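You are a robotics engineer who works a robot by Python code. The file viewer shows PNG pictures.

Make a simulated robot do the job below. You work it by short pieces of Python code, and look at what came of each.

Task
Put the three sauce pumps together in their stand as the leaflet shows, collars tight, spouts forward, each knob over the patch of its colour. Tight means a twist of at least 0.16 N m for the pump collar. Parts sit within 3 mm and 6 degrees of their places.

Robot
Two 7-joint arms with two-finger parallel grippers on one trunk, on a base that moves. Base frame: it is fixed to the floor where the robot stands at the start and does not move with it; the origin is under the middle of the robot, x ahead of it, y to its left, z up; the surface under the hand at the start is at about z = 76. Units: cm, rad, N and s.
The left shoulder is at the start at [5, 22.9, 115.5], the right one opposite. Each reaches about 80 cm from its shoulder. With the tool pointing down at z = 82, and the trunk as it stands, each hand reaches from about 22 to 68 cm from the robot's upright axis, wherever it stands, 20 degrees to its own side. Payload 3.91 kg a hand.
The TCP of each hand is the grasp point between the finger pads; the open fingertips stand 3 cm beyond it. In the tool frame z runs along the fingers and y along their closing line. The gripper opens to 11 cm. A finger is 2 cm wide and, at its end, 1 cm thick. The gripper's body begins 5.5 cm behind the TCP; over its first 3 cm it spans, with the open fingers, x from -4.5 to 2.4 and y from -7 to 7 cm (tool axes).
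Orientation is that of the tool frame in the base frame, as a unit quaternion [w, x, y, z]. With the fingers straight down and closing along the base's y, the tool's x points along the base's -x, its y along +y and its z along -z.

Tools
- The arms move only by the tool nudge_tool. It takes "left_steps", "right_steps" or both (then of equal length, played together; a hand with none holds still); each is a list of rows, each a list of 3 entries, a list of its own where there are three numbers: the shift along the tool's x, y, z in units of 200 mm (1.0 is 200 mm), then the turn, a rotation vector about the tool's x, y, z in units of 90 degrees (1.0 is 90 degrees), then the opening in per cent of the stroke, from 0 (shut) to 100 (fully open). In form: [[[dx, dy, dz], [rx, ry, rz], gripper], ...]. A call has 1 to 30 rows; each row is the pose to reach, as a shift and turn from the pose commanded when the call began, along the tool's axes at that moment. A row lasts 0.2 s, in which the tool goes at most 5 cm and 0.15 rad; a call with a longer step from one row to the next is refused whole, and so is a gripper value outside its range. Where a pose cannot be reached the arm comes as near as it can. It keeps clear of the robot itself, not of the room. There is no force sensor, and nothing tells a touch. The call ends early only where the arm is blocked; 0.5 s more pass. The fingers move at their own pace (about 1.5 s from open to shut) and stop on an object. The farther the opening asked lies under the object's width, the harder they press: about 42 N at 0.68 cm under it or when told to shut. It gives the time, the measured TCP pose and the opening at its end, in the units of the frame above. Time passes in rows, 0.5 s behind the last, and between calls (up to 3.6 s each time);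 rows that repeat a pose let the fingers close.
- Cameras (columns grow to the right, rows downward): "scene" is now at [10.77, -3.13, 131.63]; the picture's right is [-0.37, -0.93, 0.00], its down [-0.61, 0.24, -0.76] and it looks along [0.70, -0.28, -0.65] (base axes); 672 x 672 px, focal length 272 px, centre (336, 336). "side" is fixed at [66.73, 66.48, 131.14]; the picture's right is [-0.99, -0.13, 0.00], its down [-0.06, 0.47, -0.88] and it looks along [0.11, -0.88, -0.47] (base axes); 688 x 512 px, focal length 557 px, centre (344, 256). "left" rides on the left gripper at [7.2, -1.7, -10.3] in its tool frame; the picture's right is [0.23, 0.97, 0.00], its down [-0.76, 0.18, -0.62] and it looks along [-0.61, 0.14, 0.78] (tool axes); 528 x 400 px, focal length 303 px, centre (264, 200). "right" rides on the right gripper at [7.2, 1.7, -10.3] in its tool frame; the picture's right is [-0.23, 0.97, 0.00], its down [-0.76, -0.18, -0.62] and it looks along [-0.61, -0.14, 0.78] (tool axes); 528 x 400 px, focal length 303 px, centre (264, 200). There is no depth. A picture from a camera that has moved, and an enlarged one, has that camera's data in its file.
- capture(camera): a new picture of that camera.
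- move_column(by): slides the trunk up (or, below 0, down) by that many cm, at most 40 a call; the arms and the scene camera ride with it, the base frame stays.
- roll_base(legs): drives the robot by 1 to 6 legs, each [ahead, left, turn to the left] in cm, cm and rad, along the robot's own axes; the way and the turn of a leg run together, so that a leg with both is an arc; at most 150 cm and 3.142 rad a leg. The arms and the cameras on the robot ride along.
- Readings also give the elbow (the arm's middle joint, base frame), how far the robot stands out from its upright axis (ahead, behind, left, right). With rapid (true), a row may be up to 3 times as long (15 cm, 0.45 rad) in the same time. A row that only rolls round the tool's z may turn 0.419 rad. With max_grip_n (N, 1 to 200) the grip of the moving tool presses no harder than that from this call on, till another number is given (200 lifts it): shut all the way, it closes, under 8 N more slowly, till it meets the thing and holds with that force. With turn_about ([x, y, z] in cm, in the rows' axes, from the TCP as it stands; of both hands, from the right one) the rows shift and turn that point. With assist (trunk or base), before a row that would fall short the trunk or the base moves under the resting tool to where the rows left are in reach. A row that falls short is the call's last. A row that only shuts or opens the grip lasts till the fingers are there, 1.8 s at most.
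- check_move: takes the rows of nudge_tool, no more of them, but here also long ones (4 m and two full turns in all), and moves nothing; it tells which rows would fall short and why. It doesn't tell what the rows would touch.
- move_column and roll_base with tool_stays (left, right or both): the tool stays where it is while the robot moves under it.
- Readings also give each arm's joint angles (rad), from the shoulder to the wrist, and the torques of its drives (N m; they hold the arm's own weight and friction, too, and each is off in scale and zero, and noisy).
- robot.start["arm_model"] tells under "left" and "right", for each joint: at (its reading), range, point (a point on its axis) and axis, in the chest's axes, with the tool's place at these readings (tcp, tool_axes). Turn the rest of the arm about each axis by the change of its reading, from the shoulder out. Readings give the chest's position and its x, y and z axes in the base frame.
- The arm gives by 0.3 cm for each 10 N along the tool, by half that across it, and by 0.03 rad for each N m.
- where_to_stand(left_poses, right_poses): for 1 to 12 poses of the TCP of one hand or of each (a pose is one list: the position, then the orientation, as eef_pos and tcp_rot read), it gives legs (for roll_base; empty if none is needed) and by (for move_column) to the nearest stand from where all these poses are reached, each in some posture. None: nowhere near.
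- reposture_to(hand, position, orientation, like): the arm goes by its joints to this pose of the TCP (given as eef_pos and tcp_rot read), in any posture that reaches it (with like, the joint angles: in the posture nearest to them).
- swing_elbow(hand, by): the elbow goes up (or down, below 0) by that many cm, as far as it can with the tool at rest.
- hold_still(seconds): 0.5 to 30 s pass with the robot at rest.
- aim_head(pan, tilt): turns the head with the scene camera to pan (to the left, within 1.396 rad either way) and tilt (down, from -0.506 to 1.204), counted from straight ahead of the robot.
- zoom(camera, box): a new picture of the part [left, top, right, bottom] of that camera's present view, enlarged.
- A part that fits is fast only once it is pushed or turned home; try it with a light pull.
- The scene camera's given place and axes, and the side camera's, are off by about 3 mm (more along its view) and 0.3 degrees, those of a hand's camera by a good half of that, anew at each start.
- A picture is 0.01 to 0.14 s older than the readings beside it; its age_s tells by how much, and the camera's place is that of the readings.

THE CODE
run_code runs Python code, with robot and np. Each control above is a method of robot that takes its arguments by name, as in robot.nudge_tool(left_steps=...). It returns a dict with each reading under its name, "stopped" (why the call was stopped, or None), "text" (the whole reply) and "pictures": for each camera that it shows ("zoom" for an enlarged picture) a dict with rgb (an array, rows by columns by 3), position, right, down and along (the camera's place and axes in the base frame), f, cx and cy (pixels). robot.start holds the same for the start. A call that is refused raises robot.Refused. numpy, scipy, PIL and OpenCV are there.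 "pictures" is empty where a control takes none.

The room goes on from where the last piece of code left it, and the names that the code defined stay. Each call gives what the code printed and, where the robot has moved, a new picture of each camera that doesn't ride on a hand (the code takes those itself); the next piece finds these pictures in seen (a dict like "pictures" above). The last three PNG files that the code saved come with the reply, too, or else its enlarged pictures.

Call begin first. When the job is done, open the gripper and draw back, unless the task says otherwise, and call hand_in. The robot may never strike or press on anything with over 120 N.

Request:
begin()

```text
The code runs in /workdir/runs/start0.
time: 0.0
left_eef_pos: [51.77, 11.52, 113.82]
left_tcp_rot: [0.001, 0.0, 1.0, 0.0]
left_finger_gap: 11.01
left_joint angles: [1.888, 0.41, -1.506, 1.293, -1.337, 1.829, -2.217]
left_joint torques: [16.15, -1.73, 6.97, -0.08, -0.14, 0.23, 0.27]
left_elbow: [32.82, 33.16, 124.92]
right_eef_pos: [39.1, -27.87, 115.52]
right_tcp_rot: [0.0, 0.0, 1.0, 0.0]
right_finger_gap: 10.98
right_joint angles: [-0.349, 2.34, 0.609, 1.871, -0.852, 1.478, -2.505]
right_joint torques: [8.77, 5.83, 4.48, -3.05, -0.11, -0.18, 0.09]
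right_elbow: [14.15, -44.5, 136.1]
trunk travel left (down, up): [-37.5, 12.8]
robot x, y, heading: [0.35, 0.0, -0.001]
stands out: [56.5, 29.5, 39.9, 51.9]
chest position: [0.02, -0.0, 115.53]
chest axes: [[1.0, 0.0, 0.0], [0.0, 1.0, 0.0], [0.0, 0.0, 1.0]]
head pan, tilt: [-0.38, 0.714]
at 0 s; pictures: scene, side
```

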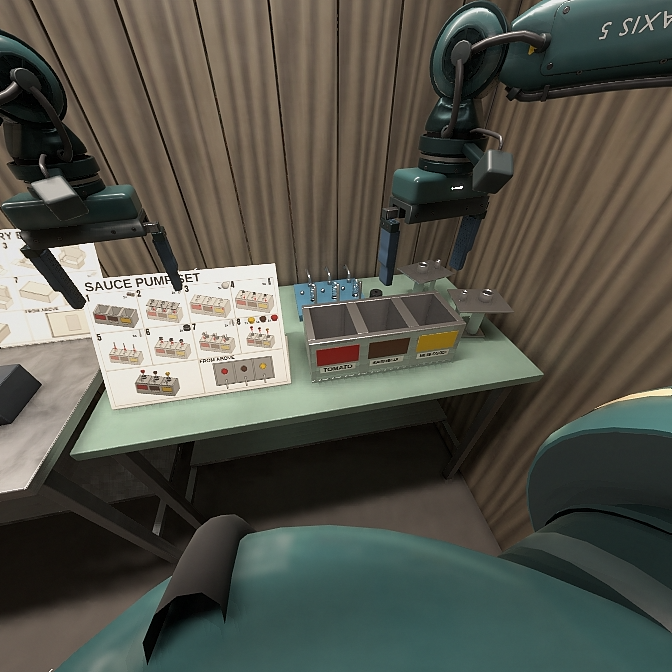

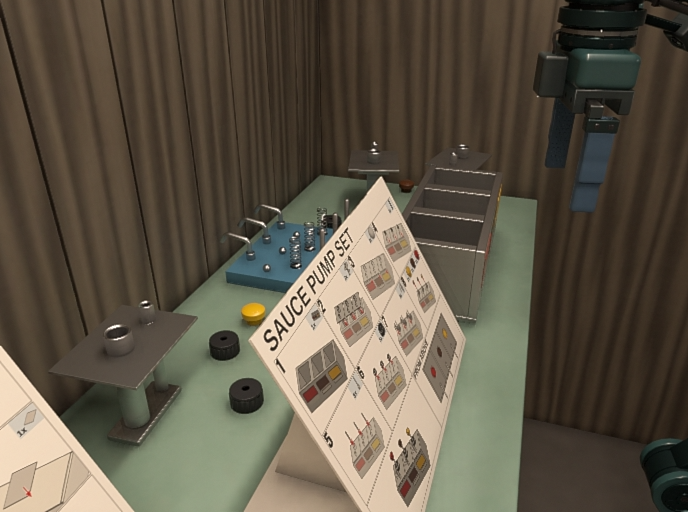

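```python
from PIL import Image
print(robot.start.keys())
print(robot.start['arm_model'])
def save(p,name):
    Image.fromarray(np.asarray(p['rgb']).astype(np.uint8)).save(name)
r=robot.zoom(camera='scene',box=[75,255,300,420]); save(r['pictures']['zoom'],'a.png')
print({k:v for k,v in r['pictures']['zoom'].items() if k!='rgb'}, r['pictures']['zoom']['rgb'].shape)
r=robot.zoom(camera='scene',box=[280,240,530,400]); save(r['pictures']['zoom'],'b.png')
r=robot.capture(camera='left'); save(r['pictures']['left'],'c.png')
```

```text
dict_keys(['stopped', 'text', 'time', 'left_eef_pos', 'left_tcp_rot', 'left_finger_gap', 'left_joint angles', 'left_joint torques', 'left_elbow', 'right_eef_pos', 'right_tcp_rot', 'right_finger_gap', 'right_joint angles', 'right_joint torques', 'right_elbow', 'trunk travel left (down, up)', 'robot x, y, heading', 'stands out', 'chest position', 'chest axes', 'head pan, tilt', 'pictures', 'arm_model'])
{'left': {'at': [1.8881, 0.40928, -1.50709, 1.29399, -1.33692, 1.82823, -2.21727], 'range': [[-1.15192, 2.96706], [-0.40143, 2.56563], [-2.56563, 2.56563], [0.03491, 2.51327], [-2.86234, 2.86234], [-2.00713, 2.00713], [-3.00197, 3.00197]], 'point': [[5.0, 16.46, 0.0], [5.0, 22.9, 0.0], [13.11, 26.6, 2.66], [32.74, 33.41, 9.24], [39.81, 27.26, 12.14], [51.68, 11.52, 17.36], [51.69, 11.52, 11.86]], 'axis': [[0.0, -1.0, 0.0], [-0.3119, 0.0, 0.9501], [-0.8716, -0.398, -0.2862], [0.3354, -0.0584, -0.9403], [-0.5821, 0.7719, -0.2556], [0.7983, 0.6023, 0.0008], [-0.0012, 0.0003, 1.0]], 'slides': [False, False, False, False, False, False, False], 'tcp': [51.7, 11.51, -1.64], 'tool_axes': [[-1.0, 0.0, -0.0012], [0.0, 1.0, -0.0003], [0.0012, -0.0003, -1.0]]}, 'right': {'at': [-0.34907, 2.33961, 0.60825, 1.87064, -0.85207, 1.47777, -2.50472], 'range': [[-1.15192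, 2.96706], [-0.40143, 2.56563], [-2.56563, 2.56563], [0.03491, 2.51327], [-2.86234, 2.86234], [-2.00713, 2.00713], [-3.00197, 3.00197]], 'point': [[5.0, -16.46, 0.0], [5.0, -22.9, 0.0], [7.21, -29.58, 6.08], [14.2, -44.38, 20.47], [22.88, -39.84, 20.89], [39.21, -27.77, 19.0], [39.21, -27.76, 13.5]], 'axis': [[0.0, -1.0, 0.0], [-0.9397, 0.0, 0.3421], [0.2378, -0.7187, 0.6534], [-0.3352, 0.5706, 0.7497], [0.8007, 0.5919, -0.0924], [-0.5944, 0.8042, 0.0004], [0.0002, 0.0006, -1.0]], 'slides': [False, False, False, False, False, False, False], 'tcp': [39.21, -27.76, 0.0], 'tool_axes': [[-1.0, 0.0005, -0.0002], [0.0005, 1.0, 0.0006], [0.0002, 0.0006, -1.0]]}}
{'position': array([ 10.77,  -3.13, 131.63]), 'right': array([-0.3708, -0.9287,  0.    ]), 'down': array([-0.6079,  0.2427, -0.756 ]), 'along': array([ 0.7021, -0.2803, -0.6546]), 'f': 812.5, 'cx': 779.5, 'cy': 331.5, 'age_s': 0.032} (672, 672, 3)
at 0 s; pictures: a.png, b.png, c.png
```

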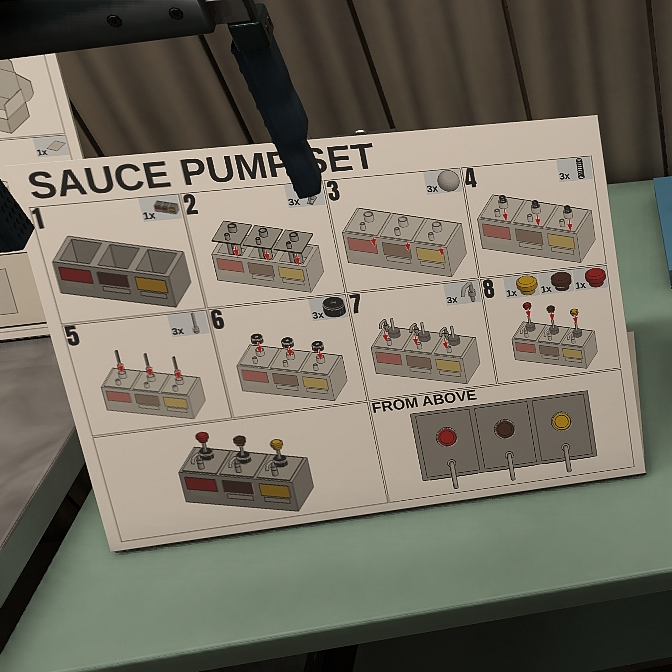

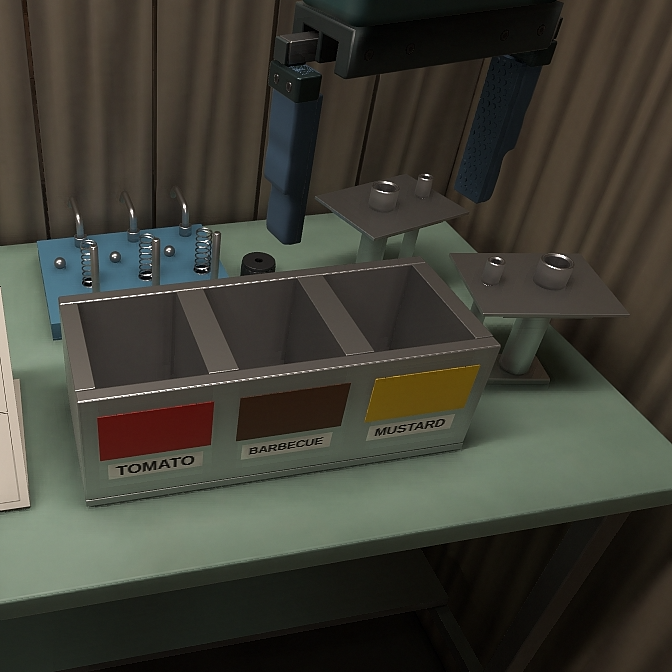

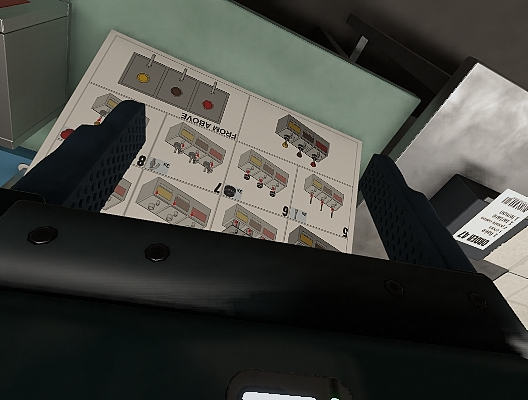

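```python
r=robot.zoom(camera='scene',box=[80,280,190,390]); save(r['pictures']['zoom'],'a.png')
r=robot.zoom(camera='scene',box=[180,270,290,380]); save(r['pictures']['zoom'],'b.png')
r=robot.zoom(camera='scene',box=[125,320,235,430]); save(r['pictures']['zoom'],'c.png')
```

```text
at 0 s; pictures: a.png, b.png, c.png
```

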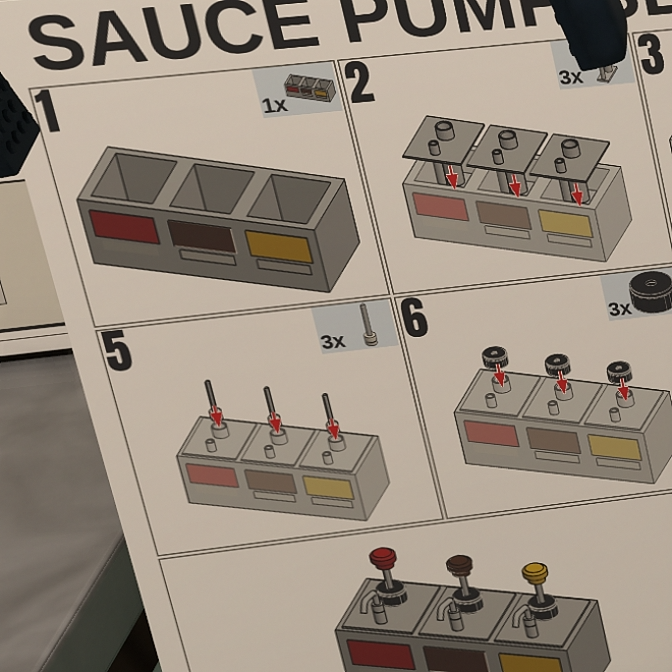

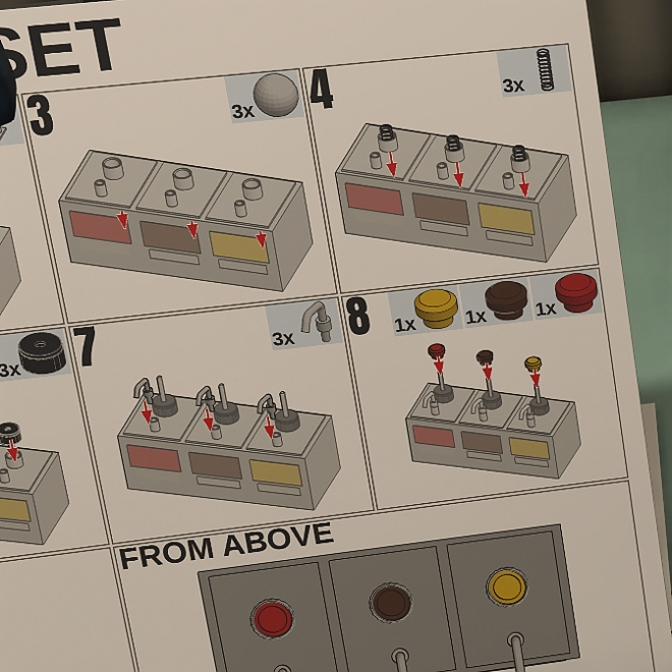

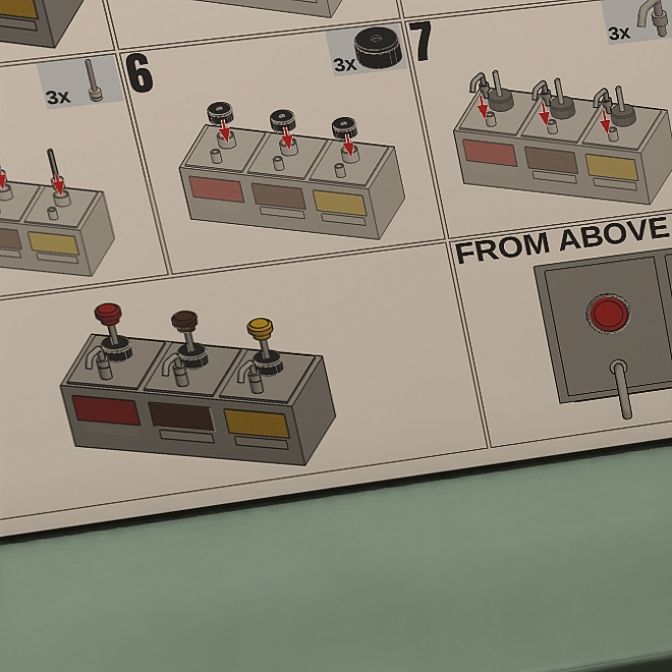

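```python
r=robot.zoom(camera='side',box=[200,120,440,320]); save(r['pictures']['zoom'],'a.png')
r=robot.zoom(camera='side',box=[40,260,300,460]); save(r['pictures']['zoom'],'b.png')
r=robot.capture(camera='right'); save(r['pictures']['right'],'c.png')
print({k:v for k,v in r['pictures']['right'].items() if k!='rgb'})
print(r['text'])
```

```text
{'position': array([ 31.96, -26.19, 125.77]), 'right': array([2.285e-01, 9.735e-01, 3.000e-04]), 'down': array([ 0.7617, -0.1789,  0.6227]), 'along': array([ 0.6064, -0.142 , -0.7824]), 'f': 303.3, 'cx': 264.0, 'cy': 200.0, 'age_s': 0.038}
taken
at 0 s; pictures: a.png, b.png, c.png
```

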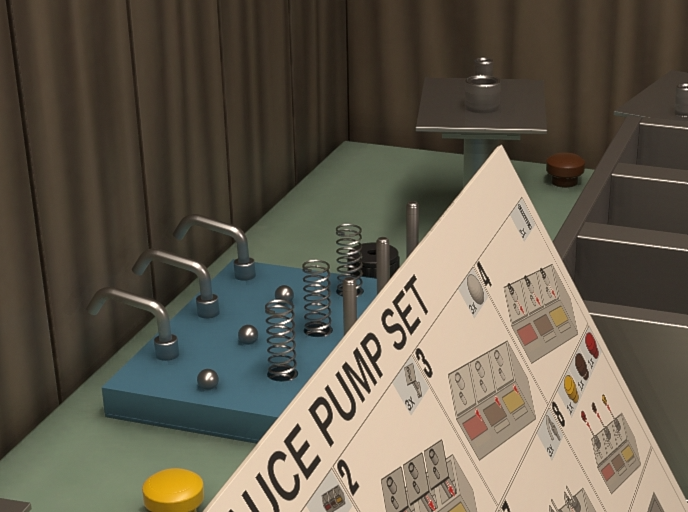

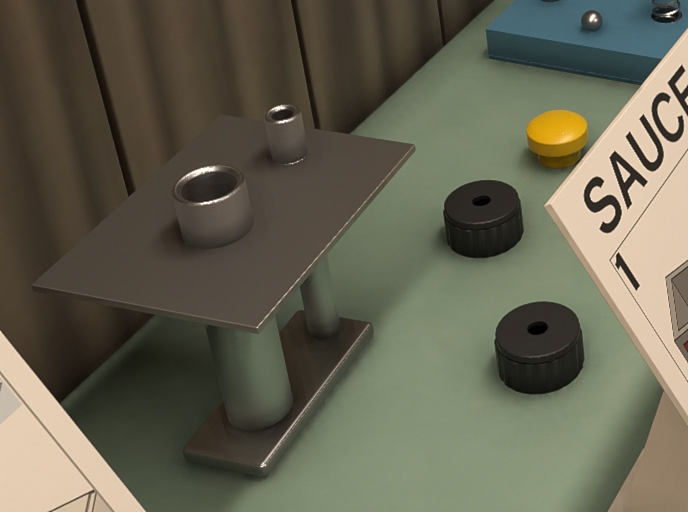

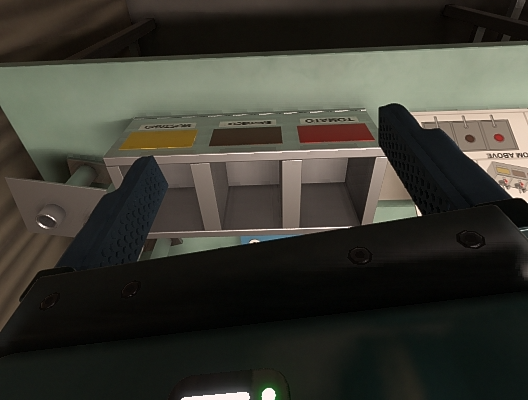

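```python
from scipy.spatial.transform import Rotation as Rot, Slerp
import cv2
np.set_printoptions(precision=2,suppress=True,linewidth=160)
def ray(p,u,v):
    d=np.array(p['along'])+np.array(p['right'])*(u-p['cx'])/p['f']+np.array(p['down'])*(v-p['cy'])/p['f']
    return np.array(p['position'],float),d/np.linalg.norm(d)
def onz(p,u,v,z):
    o,d=ray(p,u,v); return o+d*(z-o[2])/d[2]
def proj(p,X):
    X=np.asarray(X,float)-np.array(p['position']); z=X@np.array(p['along'])
    return np.stack([p['cx']+p['f']*(X@np.array(p['right']))/z,p['cy']+p['f']*(X@np.array(p['down']))/z],-1)
def tri(*obs):
    A=np.zeros((3,3));b=np.zeros(3);R=[]
    for p,u,v in obs:
        o,d=ray(p,u,v);M=np.eye(3)-np.outer(d,d);A+=M;b+=M@o;R.append((o,M))
    X=np.linalg.solve(A,b)
    return X,np.array([np.linalg.norm(M@(X-o)) for o,M in R])
S0=robot.start['pictures']['scene']; D0=robot.start['pictures']['side']
Z1=robot.zoom(camera='scene',box=[280,240,530,400])['pictures']['zoom']
Z2=robot.zoom(camera='side',box=[200,120,440,320])['pictures']['zoom']
Z3=robot.zoom(camera='side',box=[40,260,300,460])['pictures']['zoom']
print('balls',tri((Z1,60,263),(Z2,207,379)),tri((Z1,115,257),(Z2,247,334)),tri((Z1,169,251),(Z2,284,294)))
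print('rod tops',tri((Z1,94,243),(Z2,349,281)),tri((Z1,156,237),(Z2,383,239)),tri((Z1,217,232),(Z2,413,204)))
print('stand corners',tri((Z1,77,391),(D0,482,228)), tri((Z1,501,343),(D0,503,174)))
print('body far',tri((Z1,384,187),(Z2,482,84)),tri((Z1,425,177),(Z2,484,62)))
for uv in [(72,458),(543,374),(447,272)]: print('table',onz(S0,*uv,76))
for uv in [(537,200),(320,177),(520,510),(55,420)]: print('table side',onz(D0,*uv,76))
for uv in [(112,409),(291,384)]: print('leaflet bottom',onz(S0,*uv,76))
print('leaflet top',tri((S0,274,263),(D0,381,178)))
print('collars',onz(Z3,482,202,78.3),onz(Z3,538,328,78.3),'yellow',onz(Z3,557,126,78.3),'brown',onz(Z2,566,160,78.3))
print('near body', onz(Z3,262,474,76),onz(Z3,185,458,76),onz(Z3,373,332,76))
```

```text
balls (array([ 93.02, -23.  ,  79.6 ]), array([0.04, 0.04])) (array([ 91.66, -30.29,  79.66]), array([0.06, 0.06])) (array([ 90.21, -37.56,  79.76]), array([0.04, 0.04]))
rod tops (array([ 82.6 , -24.69,  87.67]), array([0.19, 0.19])) (array([ 81.14, -31.9 ,  87.8 ]), array([0.1, 0.1])) (array([ 79.73, -39.2 ,  87.73]), array([0.05, 0.05]))
stand corners (array([ 54.66, -14.48,  93.05]), array([1.26, 1.26])) (array([ 47.39, -51.91,  90.47]), array([0.29, 0.29]))
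body far (array([ 75.91, -59.27,  91.56]), array([0.08, 0.08])) (array([ 76.21, -65.44,  91.7 ]), array([0.01, 0.01]))
table [54.96 37.73 76.  ]
table [ 35.28 -72.88  76.  ]
table [ 91.73 -86.73  76.  ]
table side [ 34.16 -73.68  76.  ]
table side [ 93.01 -83.64  76.  ]
table side [52.32 21.93 76.  ]
table side [112.82  15.59  76.  ]
leaflet bottom [65.54 32.53 76.  ]
leaflet bottom [57.09 -9.05 76.  ]
leaflet top (array([ 71.3 , -11.64, 102.78]), array([0.06, 0.06]))
collars [94.67 -2.09 78.3 ] [88.01  8.6  78.3 ] yellow [ 92.37 -10.93  78.3 ] brown [ 68.08 -76.12  78.3 ]
near body [99.65 18.36 76.  ] [104.01  17.86  76.  ] [98.13  7.6  76.  ]
at 0 s; pictures: 011_zoom.png, 012_zoom.png, 013_zoom.png
```

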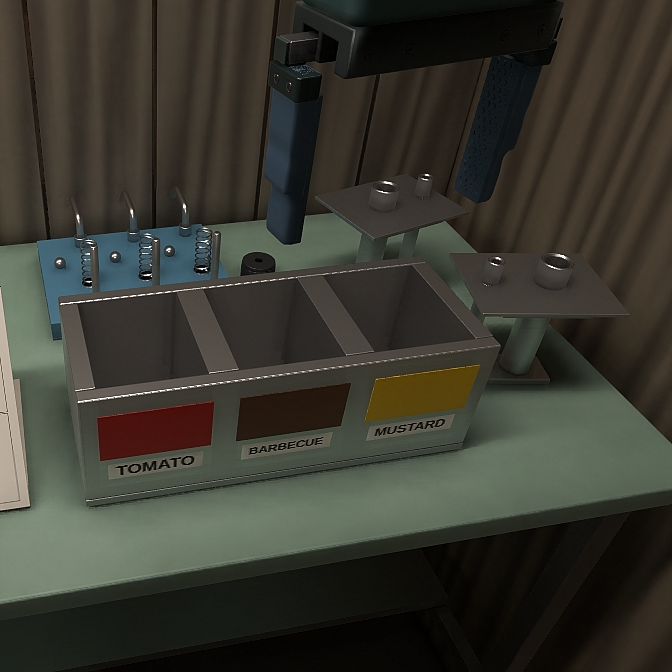

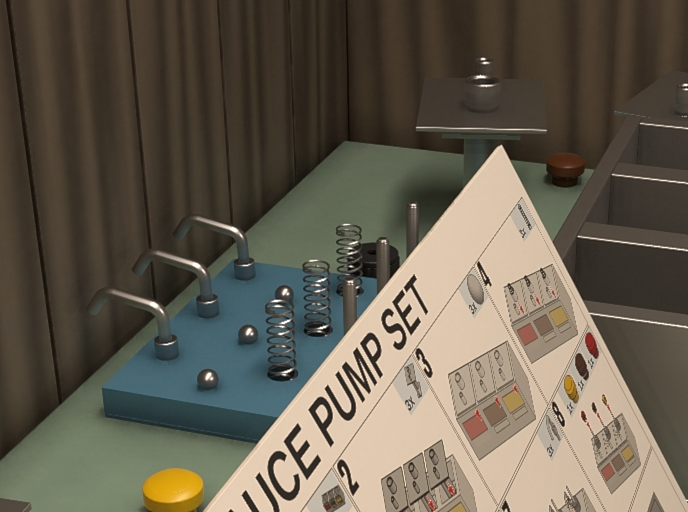

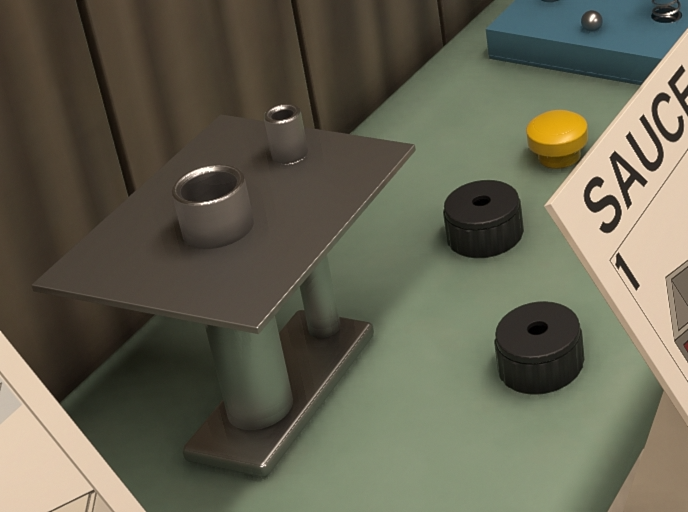

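```python
r=robot.aim_head(pan=-1.2,tilt=0.6); print(r['text']); print(r['pictures'].keys())
P1=r['pictures'].get('scene') or robot.capture(camera='scene')['pictures']['scene']; save(P1,'a.png')
r=robot.aim_head(pan=0.6,tilt=0.7)
P2=r['pictures'].get('scene') or robot.capture(camera='scene')['pictures']['scene']; save(P2,'b.png')
r=robot.aim_head(pan=-0.2,tilt=0.7)
```

```text
time: 1.6
left_eef_pos: [51.77, 11.52, 113.82]
left_tcp_rot: [0.001, 0.0, 1.0, 0.0]
left_finger_gap: 11.01
left_joint angles: [1.888, 0.41, -1.506, 1.293, -1.337, 1.829, -2.217]
left_joint torques: [16.14, -1.79, 6.73, 0.03, -0.11, 0.22, 0.29]
left_elbow: [32.82, 33.16, 124.92]
right_eef_pos: [39.11, -27.87, 115.52]
right_tcp_rot: [0.0, 0.0, 1.0, 0.0]
right_finger_gap: 10.98
right_joint angles: [-0.349, 2.34, 0.609, 1.871, -0.852, 1.478, -2.505]
right_joint torques: [8.78, 6.03, 4.49, -2.99, -0.12, -0.17, 0.11]
right_elbow: [14.15, -44.5, 136.1]
trunk travel left (down, up): [-37.5, 12.8]
robot x, y, heading: [0.35, 0.0, -0.001]
stands out: [56.5, 29.5, 39.9, 51.9]
chest position: [0.02, -0.0, 115.53]
chest axes: [[1.0, 0.0, 0.0], [0.0, 1.0, 0.0], [0.0, 0.0, 1.0]]
head pan, tilt: [-1.201, 0.602]
dict_keys([])
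at 5 s; pictures: scene, side, a.png, b.png
```

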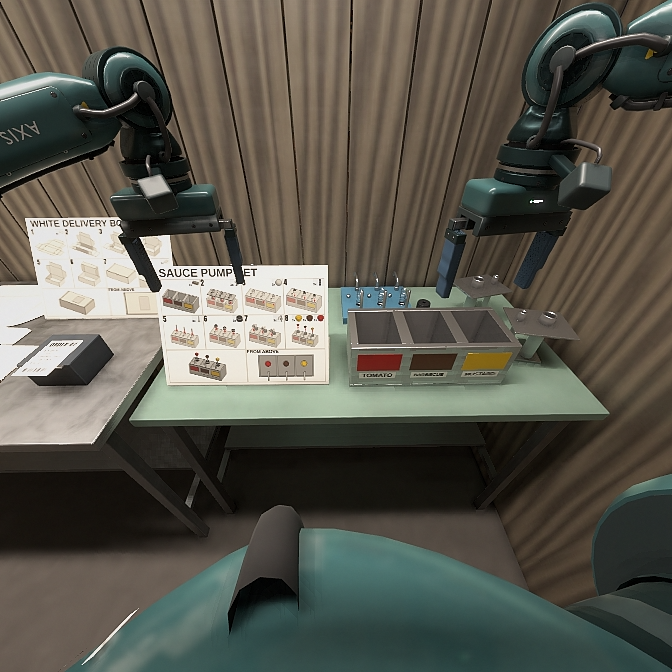

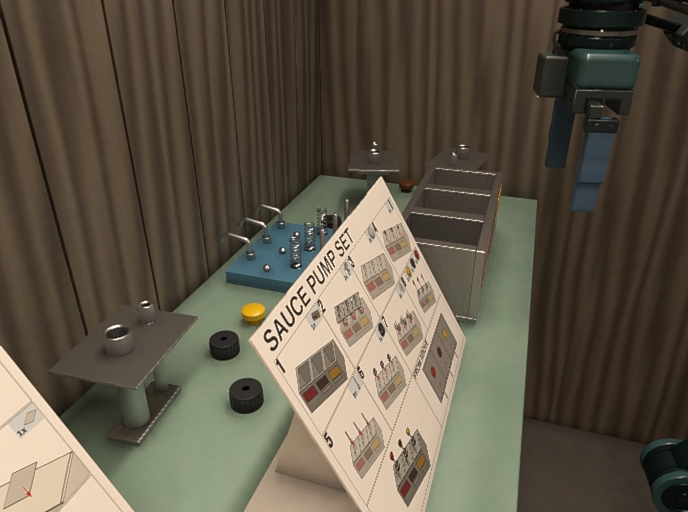

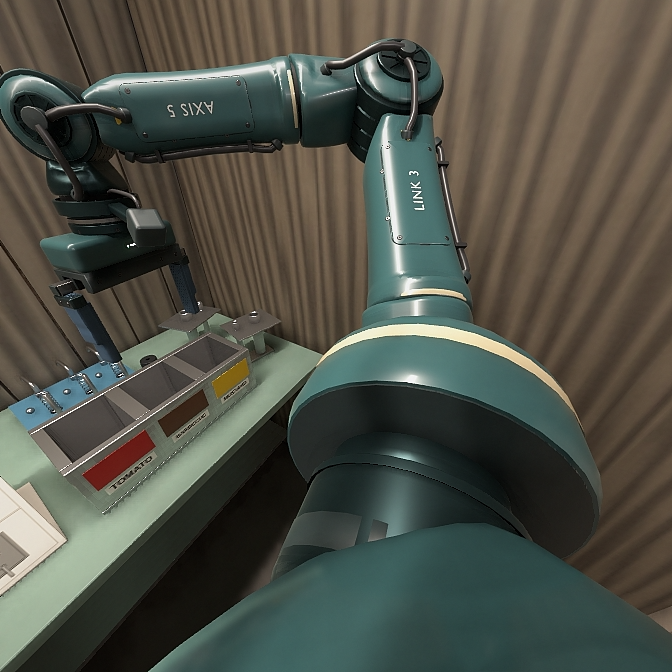

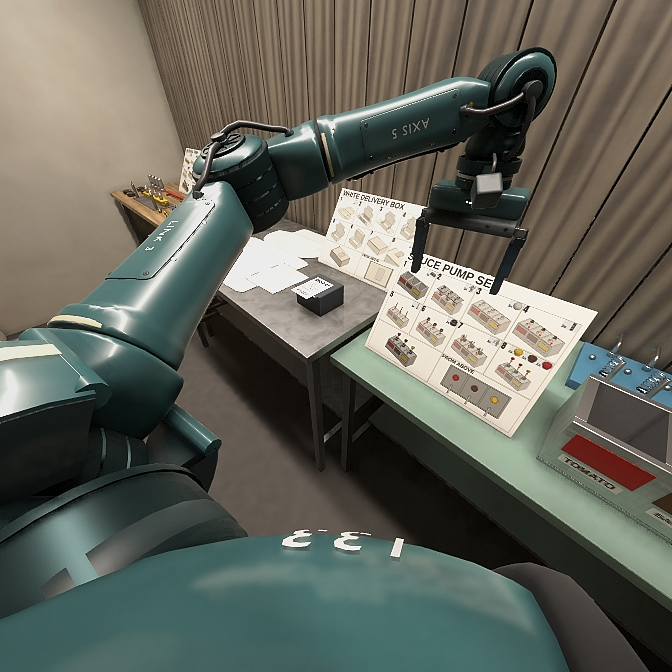

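```python
ST=dict(robot.start)
def upd(r):
    for k,v in r.items():
        if k not in('pictures','arm_model'): ST[k]=v
    if r.get('stopped'): print('STOPPED:',r['stopped'])
    return r
def q2R(q): return Rot.from_quat([q[1],q[2],q[3],q[0]]).as_matrix()
def R2q(R):
    q=Rot.from_matrix(R).as_quat(); return [float(q[3]),float(q[0]),float(q[1]),float(q[2])]
def pose(h): return np.array(ST[h+'_eef_pos'],float),q2R(ST[h+'_tcp_rot'])
def Rz(a): return Rot.from_rotvec([0,0,a]).as_matrix()
def Ry(a): return Rot.from_rotvec([0,a,0]).as_matrix()
def Rx(a): return Rot.from_rotvec([a,0,0]).as_matrix()
RD=np.diag([-1.,1,-1])
HD=-0.18
def down(yaw=0,tilt=0):
    "yaw about world z (absolute), tilt>0: fingers lean forward"
    return Rz(yaw)@Ry(-tilt)@RD
def T(a,b,z): return Rz(HD)@np.array([a,b,z],float)
def Ti(p): return Rz(-HD)@np.array(p,float)
GRIP={'left':100.,'right':100.}
def mkrows(h,wps,grip=None,step=3.0,ang=0.12,start=None):
    p0,R0=start or pose(h); g=GRIP[h] if grip is None else grip
    rows=[];pp,RR=p0,R0
    for p,R in wps:
        p=np.array(pp if p is None else p,float); R=RR if R is None else R
        rv=Rot.from_matrix(RR.T@R).as_rotvec()
        n=max(1,int(np.ceil(max(np.linalg.norm(p-pp)/step,np.linalg.norm(rv)/ang))))
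        for i in range(1,n+1):
            rows.append((pp+(p-pp)*i/n,RR@Rot.from_rotvec(rv*i/n).as_matrix(),g))
        pp,RR=p,R
    return rows
def enc(rows,p0,R0):
    return [[(R0.T@(p-p0)/20).tolist(),(Rot.from_matrix(R0.T@R).as_rotvec()/(np.pi/2)).tolist(),float(g)] for p,R,g in rows]
def play(h,rows,**kw):
    p0,R0=pose(h); r=None
    while rows:
        k=0
        while k<min(30,len(rows)) and np.linalg.norm(Rot.from_matrix(R0.T@rows[k][1]).as_rotvec())<2.9: k+=1
        ch,rows=rows[:k],rows[k:]
        r=upd(robot.nudge_tool(**{h+'_steps':enc(ch,p0,R0)},**kw)); GRIP[h]=ch[-1][2]
        p0,R0=ch[-1][0],ch[-1][1]
        p,R=pose(h); e=np.linalg.norm(p-p0); ea=np.linalg.norm(Rot.from_matrix(R.T@R0).as_rotvec())
        if r.get('stopped') or e>1.0 or ea>0.06:
            print('!! short',e,ea,r['text'][:400]); raise RuntimeError('move fell short')
    return r
def go(h,p=None,R=None,grip=None,step=3.0,ang=0.12,via=[],**kw):
    return play(h,mkrows(h,list(via)+[(p,R)],grip,step,ang),**kw)
def rel(h,d,step=2.0,**kw): return go(h,pose(h)[0]+np.array(d,float),None,step=step,**kw)
def grip(h,cm,n=2,**kw):
    g=float(np.clip(cm/11*100,0,100)); GRIP[h]=g
    r=upd(robot.nudge_tool(**{h+'_steps':[[[0,0,0],[0,0,0],g]]*n},**kw)); return ST[h+'_finger_gap']
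def chk(h,wps):
    p0,R0=pose(h)
    r=robot.check_move(**{h+'_steps':enc([(np.array(p,float),R,GRIP[h]) for p,R in wps],p0,R0)}); return r['text']
def cap(c,name=None):
    p=robot.capture(camera=c)['pictures'][c]
    if name: save(p,name)
    return p
def zoom(c,box,name=None):
    p=robot.zoom(camera=c,box=[int(round(x)) for x in box])['pictures']['zoom']
    if name: save(p,name)
    return p
def show(h=None):
    for s in ([h] if h else ['left','right']):
        p,R=pose(s); print(s,'p',p,'T',Ti(p),'yaw %.3f'%np.arctan2(-R[0,1],R[1,1]),'z-axis',np.round(R[:,2],3),'gap',ST[s+'_finger_gap'],'q',ST[s+'_joint angles'],'elbow T',Ti(ST[s+'_elbow']))
    print('base',ST['robot x, y, heading'],'chest',ST['chest position'],'out',ST['stands out'],'t',ST['time'])
AM=robot.start['arm_model']
def fk(h,q,allp=False):
    m=AM[h];R=np.eye(3);t=np.zeros(3);pts=[];axs=[]
    for i in range(7):
        P=np.array(m['point'][i]);a=np.array(m['axis'][i]);a=a/np.linalg.norm(a)
        pts.append(R@P+t);axs.append(R@a)
        Ri=Rot.from_rotvec(a*(q[i]-m['at'][i])).as_matrix()
        t=t+R@(P-Ri@P);R=R@Ri
    p=R@np.array(m['tcp'])+t; Rt=R@np.array(m['tool_axes']).T
    return (p,Rt,np.array(pts),np.array(axs)) if allp else (p,Rt)
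upd(robot.hold_still(seconds=0.5))
show()
for h in ['left','right']:
    p,R,pts,axs=fk(h,np.zeros(7),True); print(h,p,pts,axs,sep='\n')
for nm,P in [('spout',T(101,-13,84)),('bodyL',T(96,32,93)),('brown',T(80.6,-62.6,80))]:
    for h in ['left','right']:
        print(nm,h,robot.where_to_stand(**{h+'_poses':[list(map(float,P))+R2q(down(HD))]})['text'])
```

```text
left p [ 51.77  11.52 113.82] T [ 48.87  20.6  113.82] yaw -0.000 z-axis [ 0.  0. -1.] gap 11.01 q [1.888, 0.41, -1.506, 1.293, -1.337, 1.829, -2.217] elbow T [ 26.35  38.5  124.92]
right p [ 39.11 -27.87 115.52] T [ 43.47 -20.42 115.52] yaw -0.000 z-axis [ 0.  0. -1.] gap 10.98 q [-0.349, 2.34, 0.609, 1.871, -0.852, 1.478, -2.505] elbow T [ 21.89 -41.25 136.1 ]
base [0.35, 0.0, -0.001] chest [0.02, -0.0, 115.53] out [56.5, 29.5, 39.9, 51.9] t 5.8
left
[  4.98  22.89 -80.  ]
[[  5.    16.46   0.  ]
 [  5.    22.9    0.  ]
 [  5.    22.9   -9.3 ]
 [  6.99  22.9  -31.01]
 [  5.    22.9  -40.61]
 [  4.99  22.9  -61.  ]
 [  4.99  22.89 -66.5 ]]
[[ 0. -1.  0.]
 [ 1.  0. -0.]
 [ 0. -0.  1.]
 [ 0. -1. -0.]
 [ 0. -0.  1.]
 [ 0. -1. -0.]
 [-0. -0.  1.]]
right
[  4.99 -22.92 -79.99]
[[  5.   -16.46   0.  ]
 [  5.   -22.9    0.  ]
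 [  5.   -22.91  -9.3 ]
 [  7.   -22.91 -31.  ]
 [  5.   -22.9  -40.6 ]
 [  5.   -22.9  -60.99]
 [  5.   -22.91 -66.49]]
[[ 0. -1.  0.]
 [-1.  0.  0.]
 [-0. -0. -1.]
 [-0. -1.  0.]
 [-0. -0. -1.]
 [ 0. -1.  0.]
 [-0. -0. -1.]]
spout left legs: [[22.5, -22.5, 0.0], [0.0, 0.0, -1.571]]
by: -10.0
spout right legs: [[22.5, -22.5, 0.0], [0.0, 0.0, 1.047]]
by: -10.0
bodyL left legs: [[30.0, 15.0, 0.0], [0.0, 0.0, -1.047]]
by: -10.0
bodyL right legs: [[30.0, 15.0, 0.0], [0.0, 0.0, 1.047]]
by: -10.0
brown left legs: [[15.0, -37.5, 0.0], [0.0, 0.0, -1.571]]
by: 0.0
brown right legs: [[22.5, -30.0, 0.0]]
by: -10.0
at 6 s; pictures: scene, side
```

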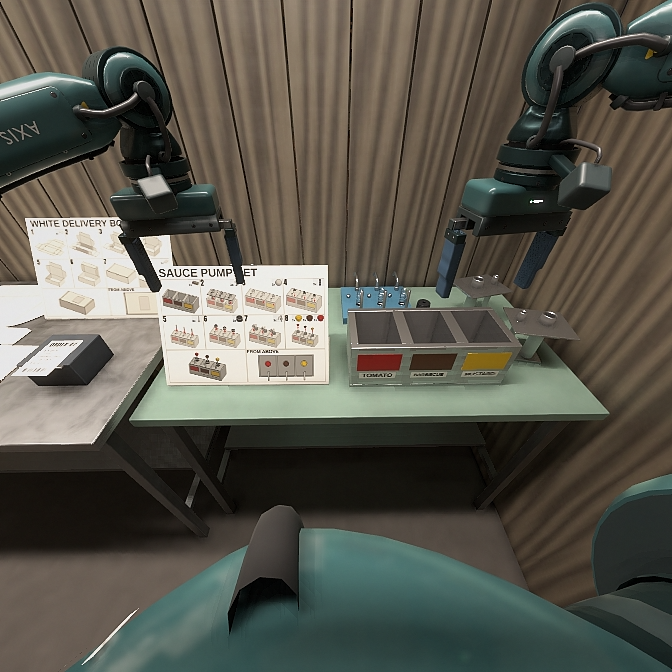

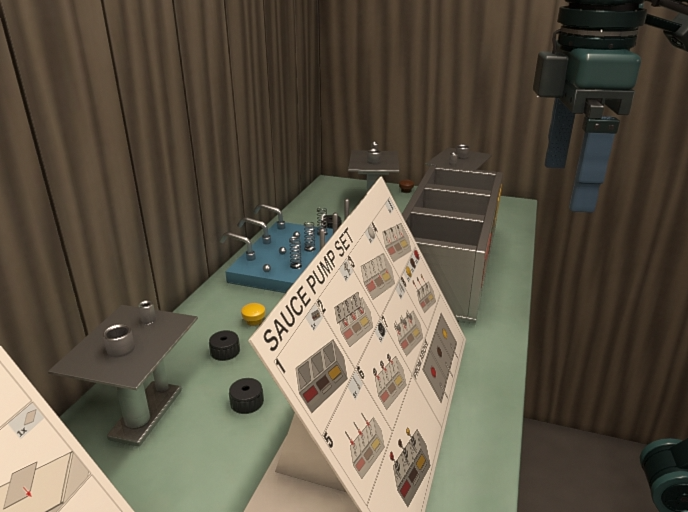

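```python
p,R=pose('right')
go('right',[42,-15,112],down(-1.5))
go('right',[42,-12,112],down(-3.1,0.2))
show('right')
C1=cap('right','a.png')
```

```text
!! short 1.1322985472038736 0.518292898116562 time: 11.1
left_eef_pos: [51.79, 11.52, 113.79]
left_tcp_rot: [0.001, 0.0, 1.0, 0.0]
left_finger_gap: 11.01
left_joint angles: [1.885, 0.41, -1.508, 1.297, -1.339, 1.826, -2.217]
left_joint torques: [16.03, -1.4, 6.76, -0.08, -0.11, 0.23, 0.26]
left_elbow: [33.0, 33.39, 124.79]
right_eef_pos: [41.94, -13.13, 111.96]
right_tcp_rot: [-0.001, 0.959, 0.275, -0.071]
right_finger_gap: 10.98
right_joint 
Traceback (most recent call last):
  File "code7", line 4, in <module>
    go('right',[42,-12,112],down(-3.1,0.2))
    ~~^^^^^^^^^^^^^^^^^^^^^^^^^^^^^^^^^^^^^
  File "code6", line 49, in go
    return play(h,mkrows(h,list(via)+[(p,R)],grip,step,ang),**kw)
  File "code6", line 46, in play
    print('!! short',e,ea,r['text'][:400]); raise RuntimeError('move fell short')
                                            ^^^^^^^^^^^^^^^^^^^^^^^^^^^^^^^^^^^^^
RuntimeError: move fell short
at 11 s; pictures: scene, side
```

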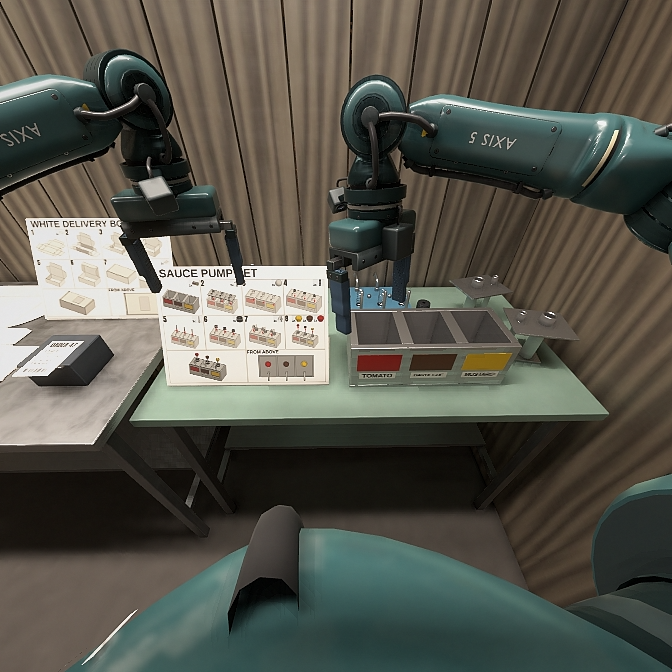

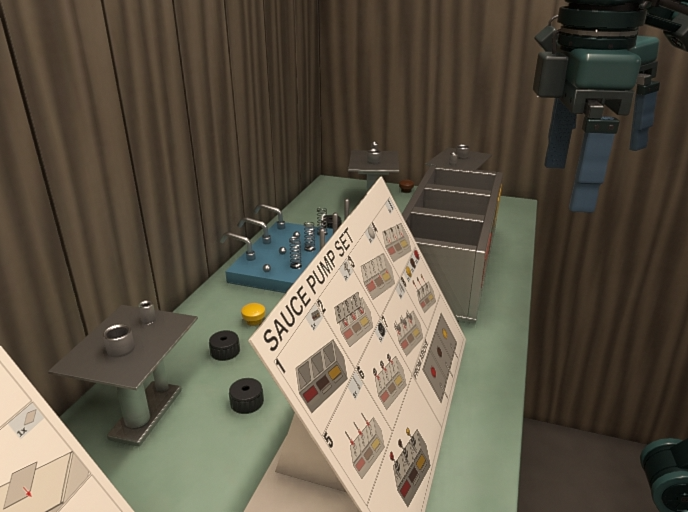

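```python
print(ST['text']); show('right'); C1=cap('right','a.png')
```

```text
time: 11.1
left_eef_pos: [51.79, 11.52, 113.79]
left_tcp_rot: [0.001, 0.0, 1.0, 0.0]
left_finger_gap: 11.01
left_joint angles: [1.885, 0.41, -1.508, 1.297, -1.339, 1.826, -2.217]
left_joint torques: [16.03, -1.4, 6.76, -0.08, -0.11, 0.23, 0.26]
left_elbow: [33.0, 33.39, 124.79]
right_eef_pos: [41.94, -13.13, 111.96]
right_tcp_rot: [-0.001, 0.959, 0.275, -0.071]
right_finger_gap: 10.98
right_joint angles: [-1.166, 2.56, 1.517, 1.682, -1.107, 1.794, 0.576]
right_joint torques: [13.22, 1.59, 5.41, -1.46, 0.03, -0.07, 0.06]
right_elbow: [30.05, -38.25, 126.01]
right hand out of reach, approached as far as the arm can: row 10 (row 10: joint 1, 2 at its end (1 is at the shoulder); short by 0.3 cm and 0.052 rad)
right joints allow a turn about the tool's z of: [2.443, -3.491]
trunk travel left (down, up): [-37.5, 12.8]
robot x, y, heading: [0.35, 0.0, -0.001]
stands out: [56.5, 29.5, 39.9, 44.4]
chest position: [0.07, 0.01, 115.59]
chest axes: [[1.0, 0.0, -0.0001], [0.0, 1.0, 0.0], [0.0001, 0.0, 1.0]]
head pan, tilt: [-0.201, 0.7]
right p [ 41.94 -13.13 111.96] T [ 43.61  -5.41 111.96] yaw -2.586 z-axis [-0.14 -0.04 -0.99] gap 10.98 q [-1.166, 2.56, 1.517, 1.682, -1.107, 1.794, 0.576] elbow T [ 36.41 -32.25 126.01]
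base [0.35, 0.0, -0.001] chest [0.07, 0.01, 115.59] out [56.5, 29.5, 39.9, 44.4] t 11.1
at 11 s; pictures: a.png
```

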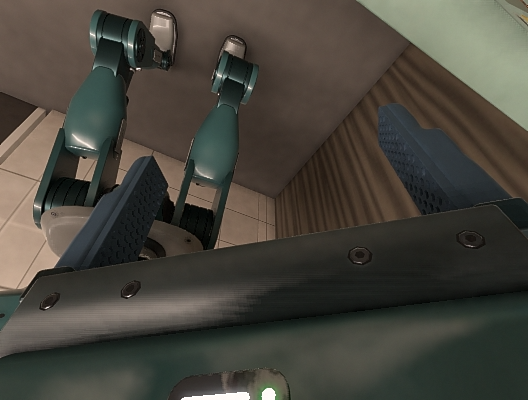

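```python
from scipy.optimize import least_squares
def chest(): return np.array(ST['chest position'],float),np.array(ST['chest axes'],float).T
def ik(h,p,R,q0,ch=None,w=0.02):
    c,Rc=ch or chest(); pl=Rc.T@(np.array(p)-c); Rl=Rc.T@R
    rg=np.array(AM[h]['range']); q0=np.clip(q0,rg[:,0]+.031,rg[:,1]-.031)
    def f(q):
        a,b=fk(h,q); return np.r_[(a-pl),30*Rot.from_matrix(Rl.T@b).as_rotvec(),w*(q-q0)]
    s=least_squares(f,q0,bounds=(rg[:,0]+.03,rg[:,1]-.03))
    return s.x,np.linalg.norm(s.fun[:6]),c+Rc@fk(h,s.x,True)[2][3]
QN=np.array([1.3,0.6,-1.2,1.4,-1.3,1.5,0.])
P=[44,-22,112];R=down(-3.1,0.45)
q,e,el=ik('right',P,R,QN); print(q,e,el)
r=upd(robot.reposture_to(hand='right',position=P,orientation=R2q(R),like=q.tolist())); show('right')
C2=cap('right','a.png')
```

```text
[ 2.03  0.65 -1.85  1.41 -0.91  1.98  0.75] 3.606303217548011e-05 [ 28.58 -40.01 126.5 ]
right p [ 43.91 -22.02 112.05] T [ 47.14 -13.8  112.05] yaw -3.098 z-axis [-0.43 -0.02 -0.9 ] gap 10.98 q [2.012, 0.646, -1.826, 1.401, -0.925, 1.991, 0.757] elbow T [ 35.63 -34.45 126.27]
base [0.35, 0.0, -0.001] chest [-0.0, -0.1, 115.49] out [58.1, 29.5, 39.8, 47.0] t 17.7
at 18 s; pictures: scene, side, a.png
```

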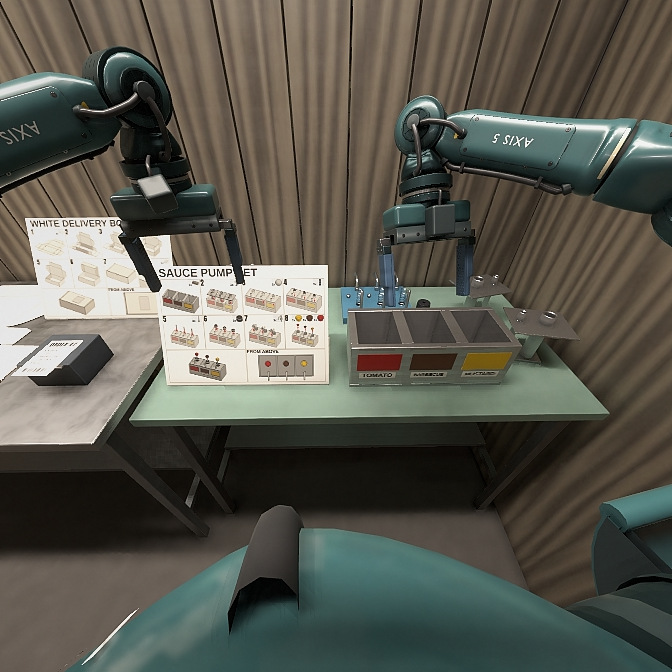

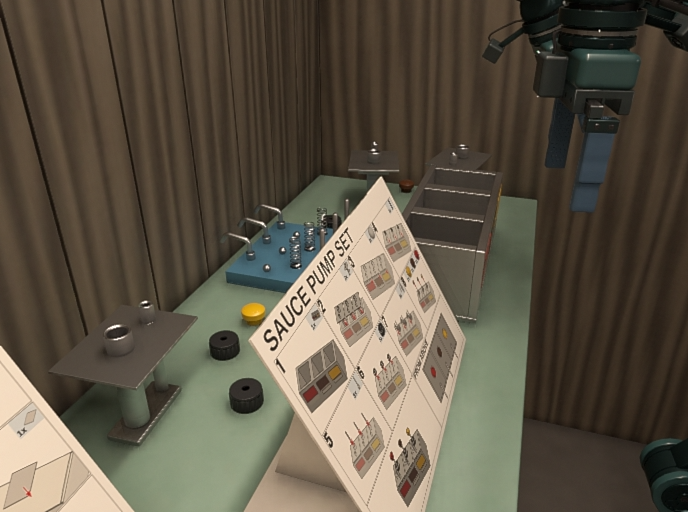

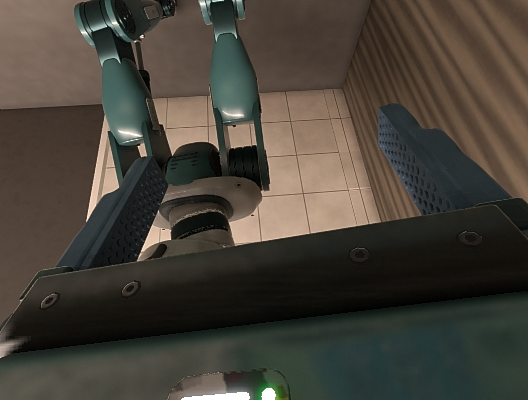

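```python
print('hip screw',tri((C1,189,240),(C2,238,185)))
print('knee L',tri((C1,103,25),(C2,92,15)))
print('thigh top R',tri((C1,205,186),(C2,236,122)))
print('corner',tri((C1,275,196),(C2,343,88)))
for p,u,v in [(C1,410,45),(C1,275,196),(C2,343,88),(C2,372,0),(C1,165,12),(C1,234,37)]: print(onz(p,u,v,0),Ti(onz(p,u,v,0)))
S1=seen['scene']
for uv in [(497,512),(537,597),(480,505),(232,510),(205,533)]: print('floor',Ti(onz(S1,*uv,0)))
for uv in [(132,421),(608,413),(503,288),(100,443)]: print('table',Ti(onz(S1,*uv,76)))
print('shelf',tri((S1,226,447),(S0,192,465)),Ti(tri((S1,226,447),(S0,192,465))[0]))
for u,v in [(205,181),(262,198),(170,185)]: print(onz(C2,u,v,tri((C1,189,240),(C2,238,185))[0][2]))
z=zoom('right',[120,120,300,270],'a.png')
```

```text
hip screw (array([  0.54, -11.98,  86.86]), array([0.02, 0.02]))
knee L (array([13.28, 19.94, 37.87]), array([0.06, 0.06]))
thigh top R (array([  0.16, -12.78,  70.48]), array([0.63, 0.63]))
corner (array([-66.47, -56.34,   1.08]), array([0.86, 0.86]))
[ 26.99 -75.47   0.  ] [ 40.06 -69.42   0.  ]
[-66.47 -56.11  -0.  ] [-55.35 -67.11  -0.  ]
[-68.69 -57.24   0.  ] [-57.33 -68.62   0.  ]
[-24.86 -65.46  -0.  ] [-12.74 -68.86  -0.  ]
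[ 8.07 12.91  0.  ] [ 5.62 14.14  0.  ]
[  8.07 -12.15   0.  ] [ 10.12 -10.5    0.  ]
floor [ 50.32 -68.95   0.  ]
floor [ 24.05 -70.58   0.  ]
floor [ 53.11 -62.86   0.  ]
floor [53.43 43.93  0.  ]
floor [45.4  52.62  0.  ]
table [48.   46.95 76.  ]
table [ 47.81 -65.22  76.  ]
table [106.31 -68.96  76.  ]
table [42.67 50.9  76.  ]
shelf (array([81.03, 34.39, 15.19]), array([0.12, 0.12])) [73.57 48.34 15.19]
[ 4.38 -6.11 86.86]
[ -7.25 -15.78  86.86]
[ 5.16  0.91 86.86]
at 18 s; pictures: a.png
```

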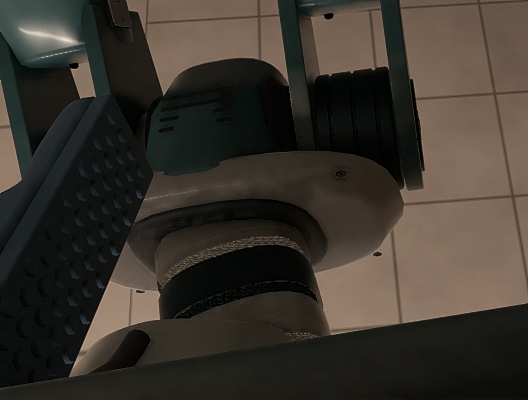

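```python
def drive(a,b,hd=0.0,**kw):
    x,y,th=ST['robot x, y, heading']; P=T(a,b,0); d=Rz(-th)@(P-np.array([x,y,0])); dt=HD+hd-th
    legs=[]
    if np.hypot(d[0],d[1])>0.3: legs.append([float(d[0]),float(d[1]),0.])
    if abs(dt)>0.004: legs.append([0.,0.,float(dt)])
    r=upd(robot.roll_base(legs=legs,**kw)); x,y,th=ST['robot x, y, heading']; print('at',Ti([x,y,0]),th-HD)
    return r
go('right',[42,-20,114],down(-3.0,0.0))
go('right',[42,-20,114],down(-1.5,0.0))
go('right',[42,-20,114],down(0,0.0))
go('left',[42,20,115],down(0,0))
show()
r=upd(robot.roll_base(legs=[[0,0,HD]]))
r=drive(28,-12)
show()
```

```text
left p [ 41.89  19.91 115.01] T [ 37.65  27.09 115.01] yaw -0.000 z-axis [ 0. -0. -1.] gap 11.01 q [1.983, 0.805, -1.504, 1.792, -1.203, 1.85, -2.093] elbow T [ 17.54  47.72 125.02]
right p [ 41.82 -20.06 113.97] T [ 44.74 -12.25 113.97] yaw 0.004 z-axis [ 0.01  0.   -1.  ] gap 10.98 q [1.958, 0.813, -1.503, 1.813, -1.223, 1.838, -2.089] elbow T [ 33.14 -38.64 124.25]
base [0.35, 0.0, -0.001] chest [0.08, -0.01, 115.66] out [46.5, 29.5, 50.2, 50.4] t 26.3
at [ 27.96 -12.08   0.  ] 0.0020000000000000018
left p [ 70.31  -4.75 115.1 ] T [ 70.02   7.91 115.1 ] yaw -0.178 z-axis [ 0. -0. -1.] gap 11.01 q [1.983, 0.803, -1.504, 1.787, -1.203, 1.854, -2.094] elbow T [ 54.08  32.02 125.06]
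right p [ 63.12 -44.05 113.95] T [ 69.99 -32.04 113.95] yaw -0.176 z-axis [ 0.01 -0.   -1.  ] gap 10.98 q [1.958, 0.813, -1.503, 1.813, -1.223, 1.838, -2.089] elbow T [ 54.28 -56.32 124.22]
base [25.35, -16.89, -0.178] chest [25.72, -16.89, 115.62] out [46.6, 29.5, 50.1, 50.4] t 29.8
at 30 s; pictures: scene, side
```

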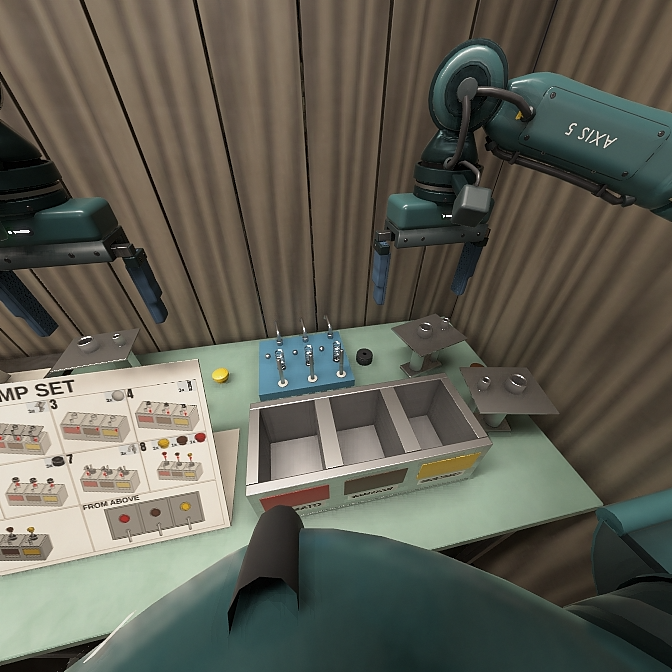

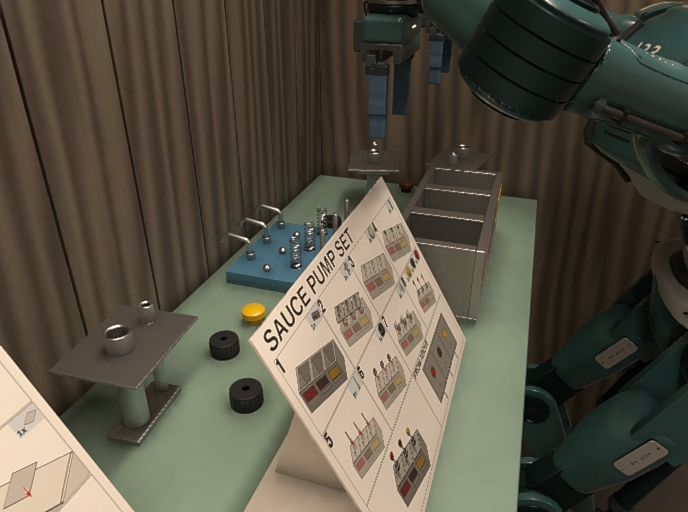

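```python
def saveR(p,name):
    Image.fromarray(np.asarray(p['rgb']).astype(np.uint8)[::-1,::-1]).save(name)
L1=cap('left');R1=cap('right')
Image.fromarray(np.hstack([L1['rgb'][::-1,::-1],R1['rgb'][::-1,::-1]]).astype(np.uint8)).save('a.png')
Za=zoom('scene',[380,300,570,450],'b.png')
Zb=zoom('scene',[245,305,385,425],'c.png')
```

```text
at 30 s; pictures: a.png, b.png, c.png
```

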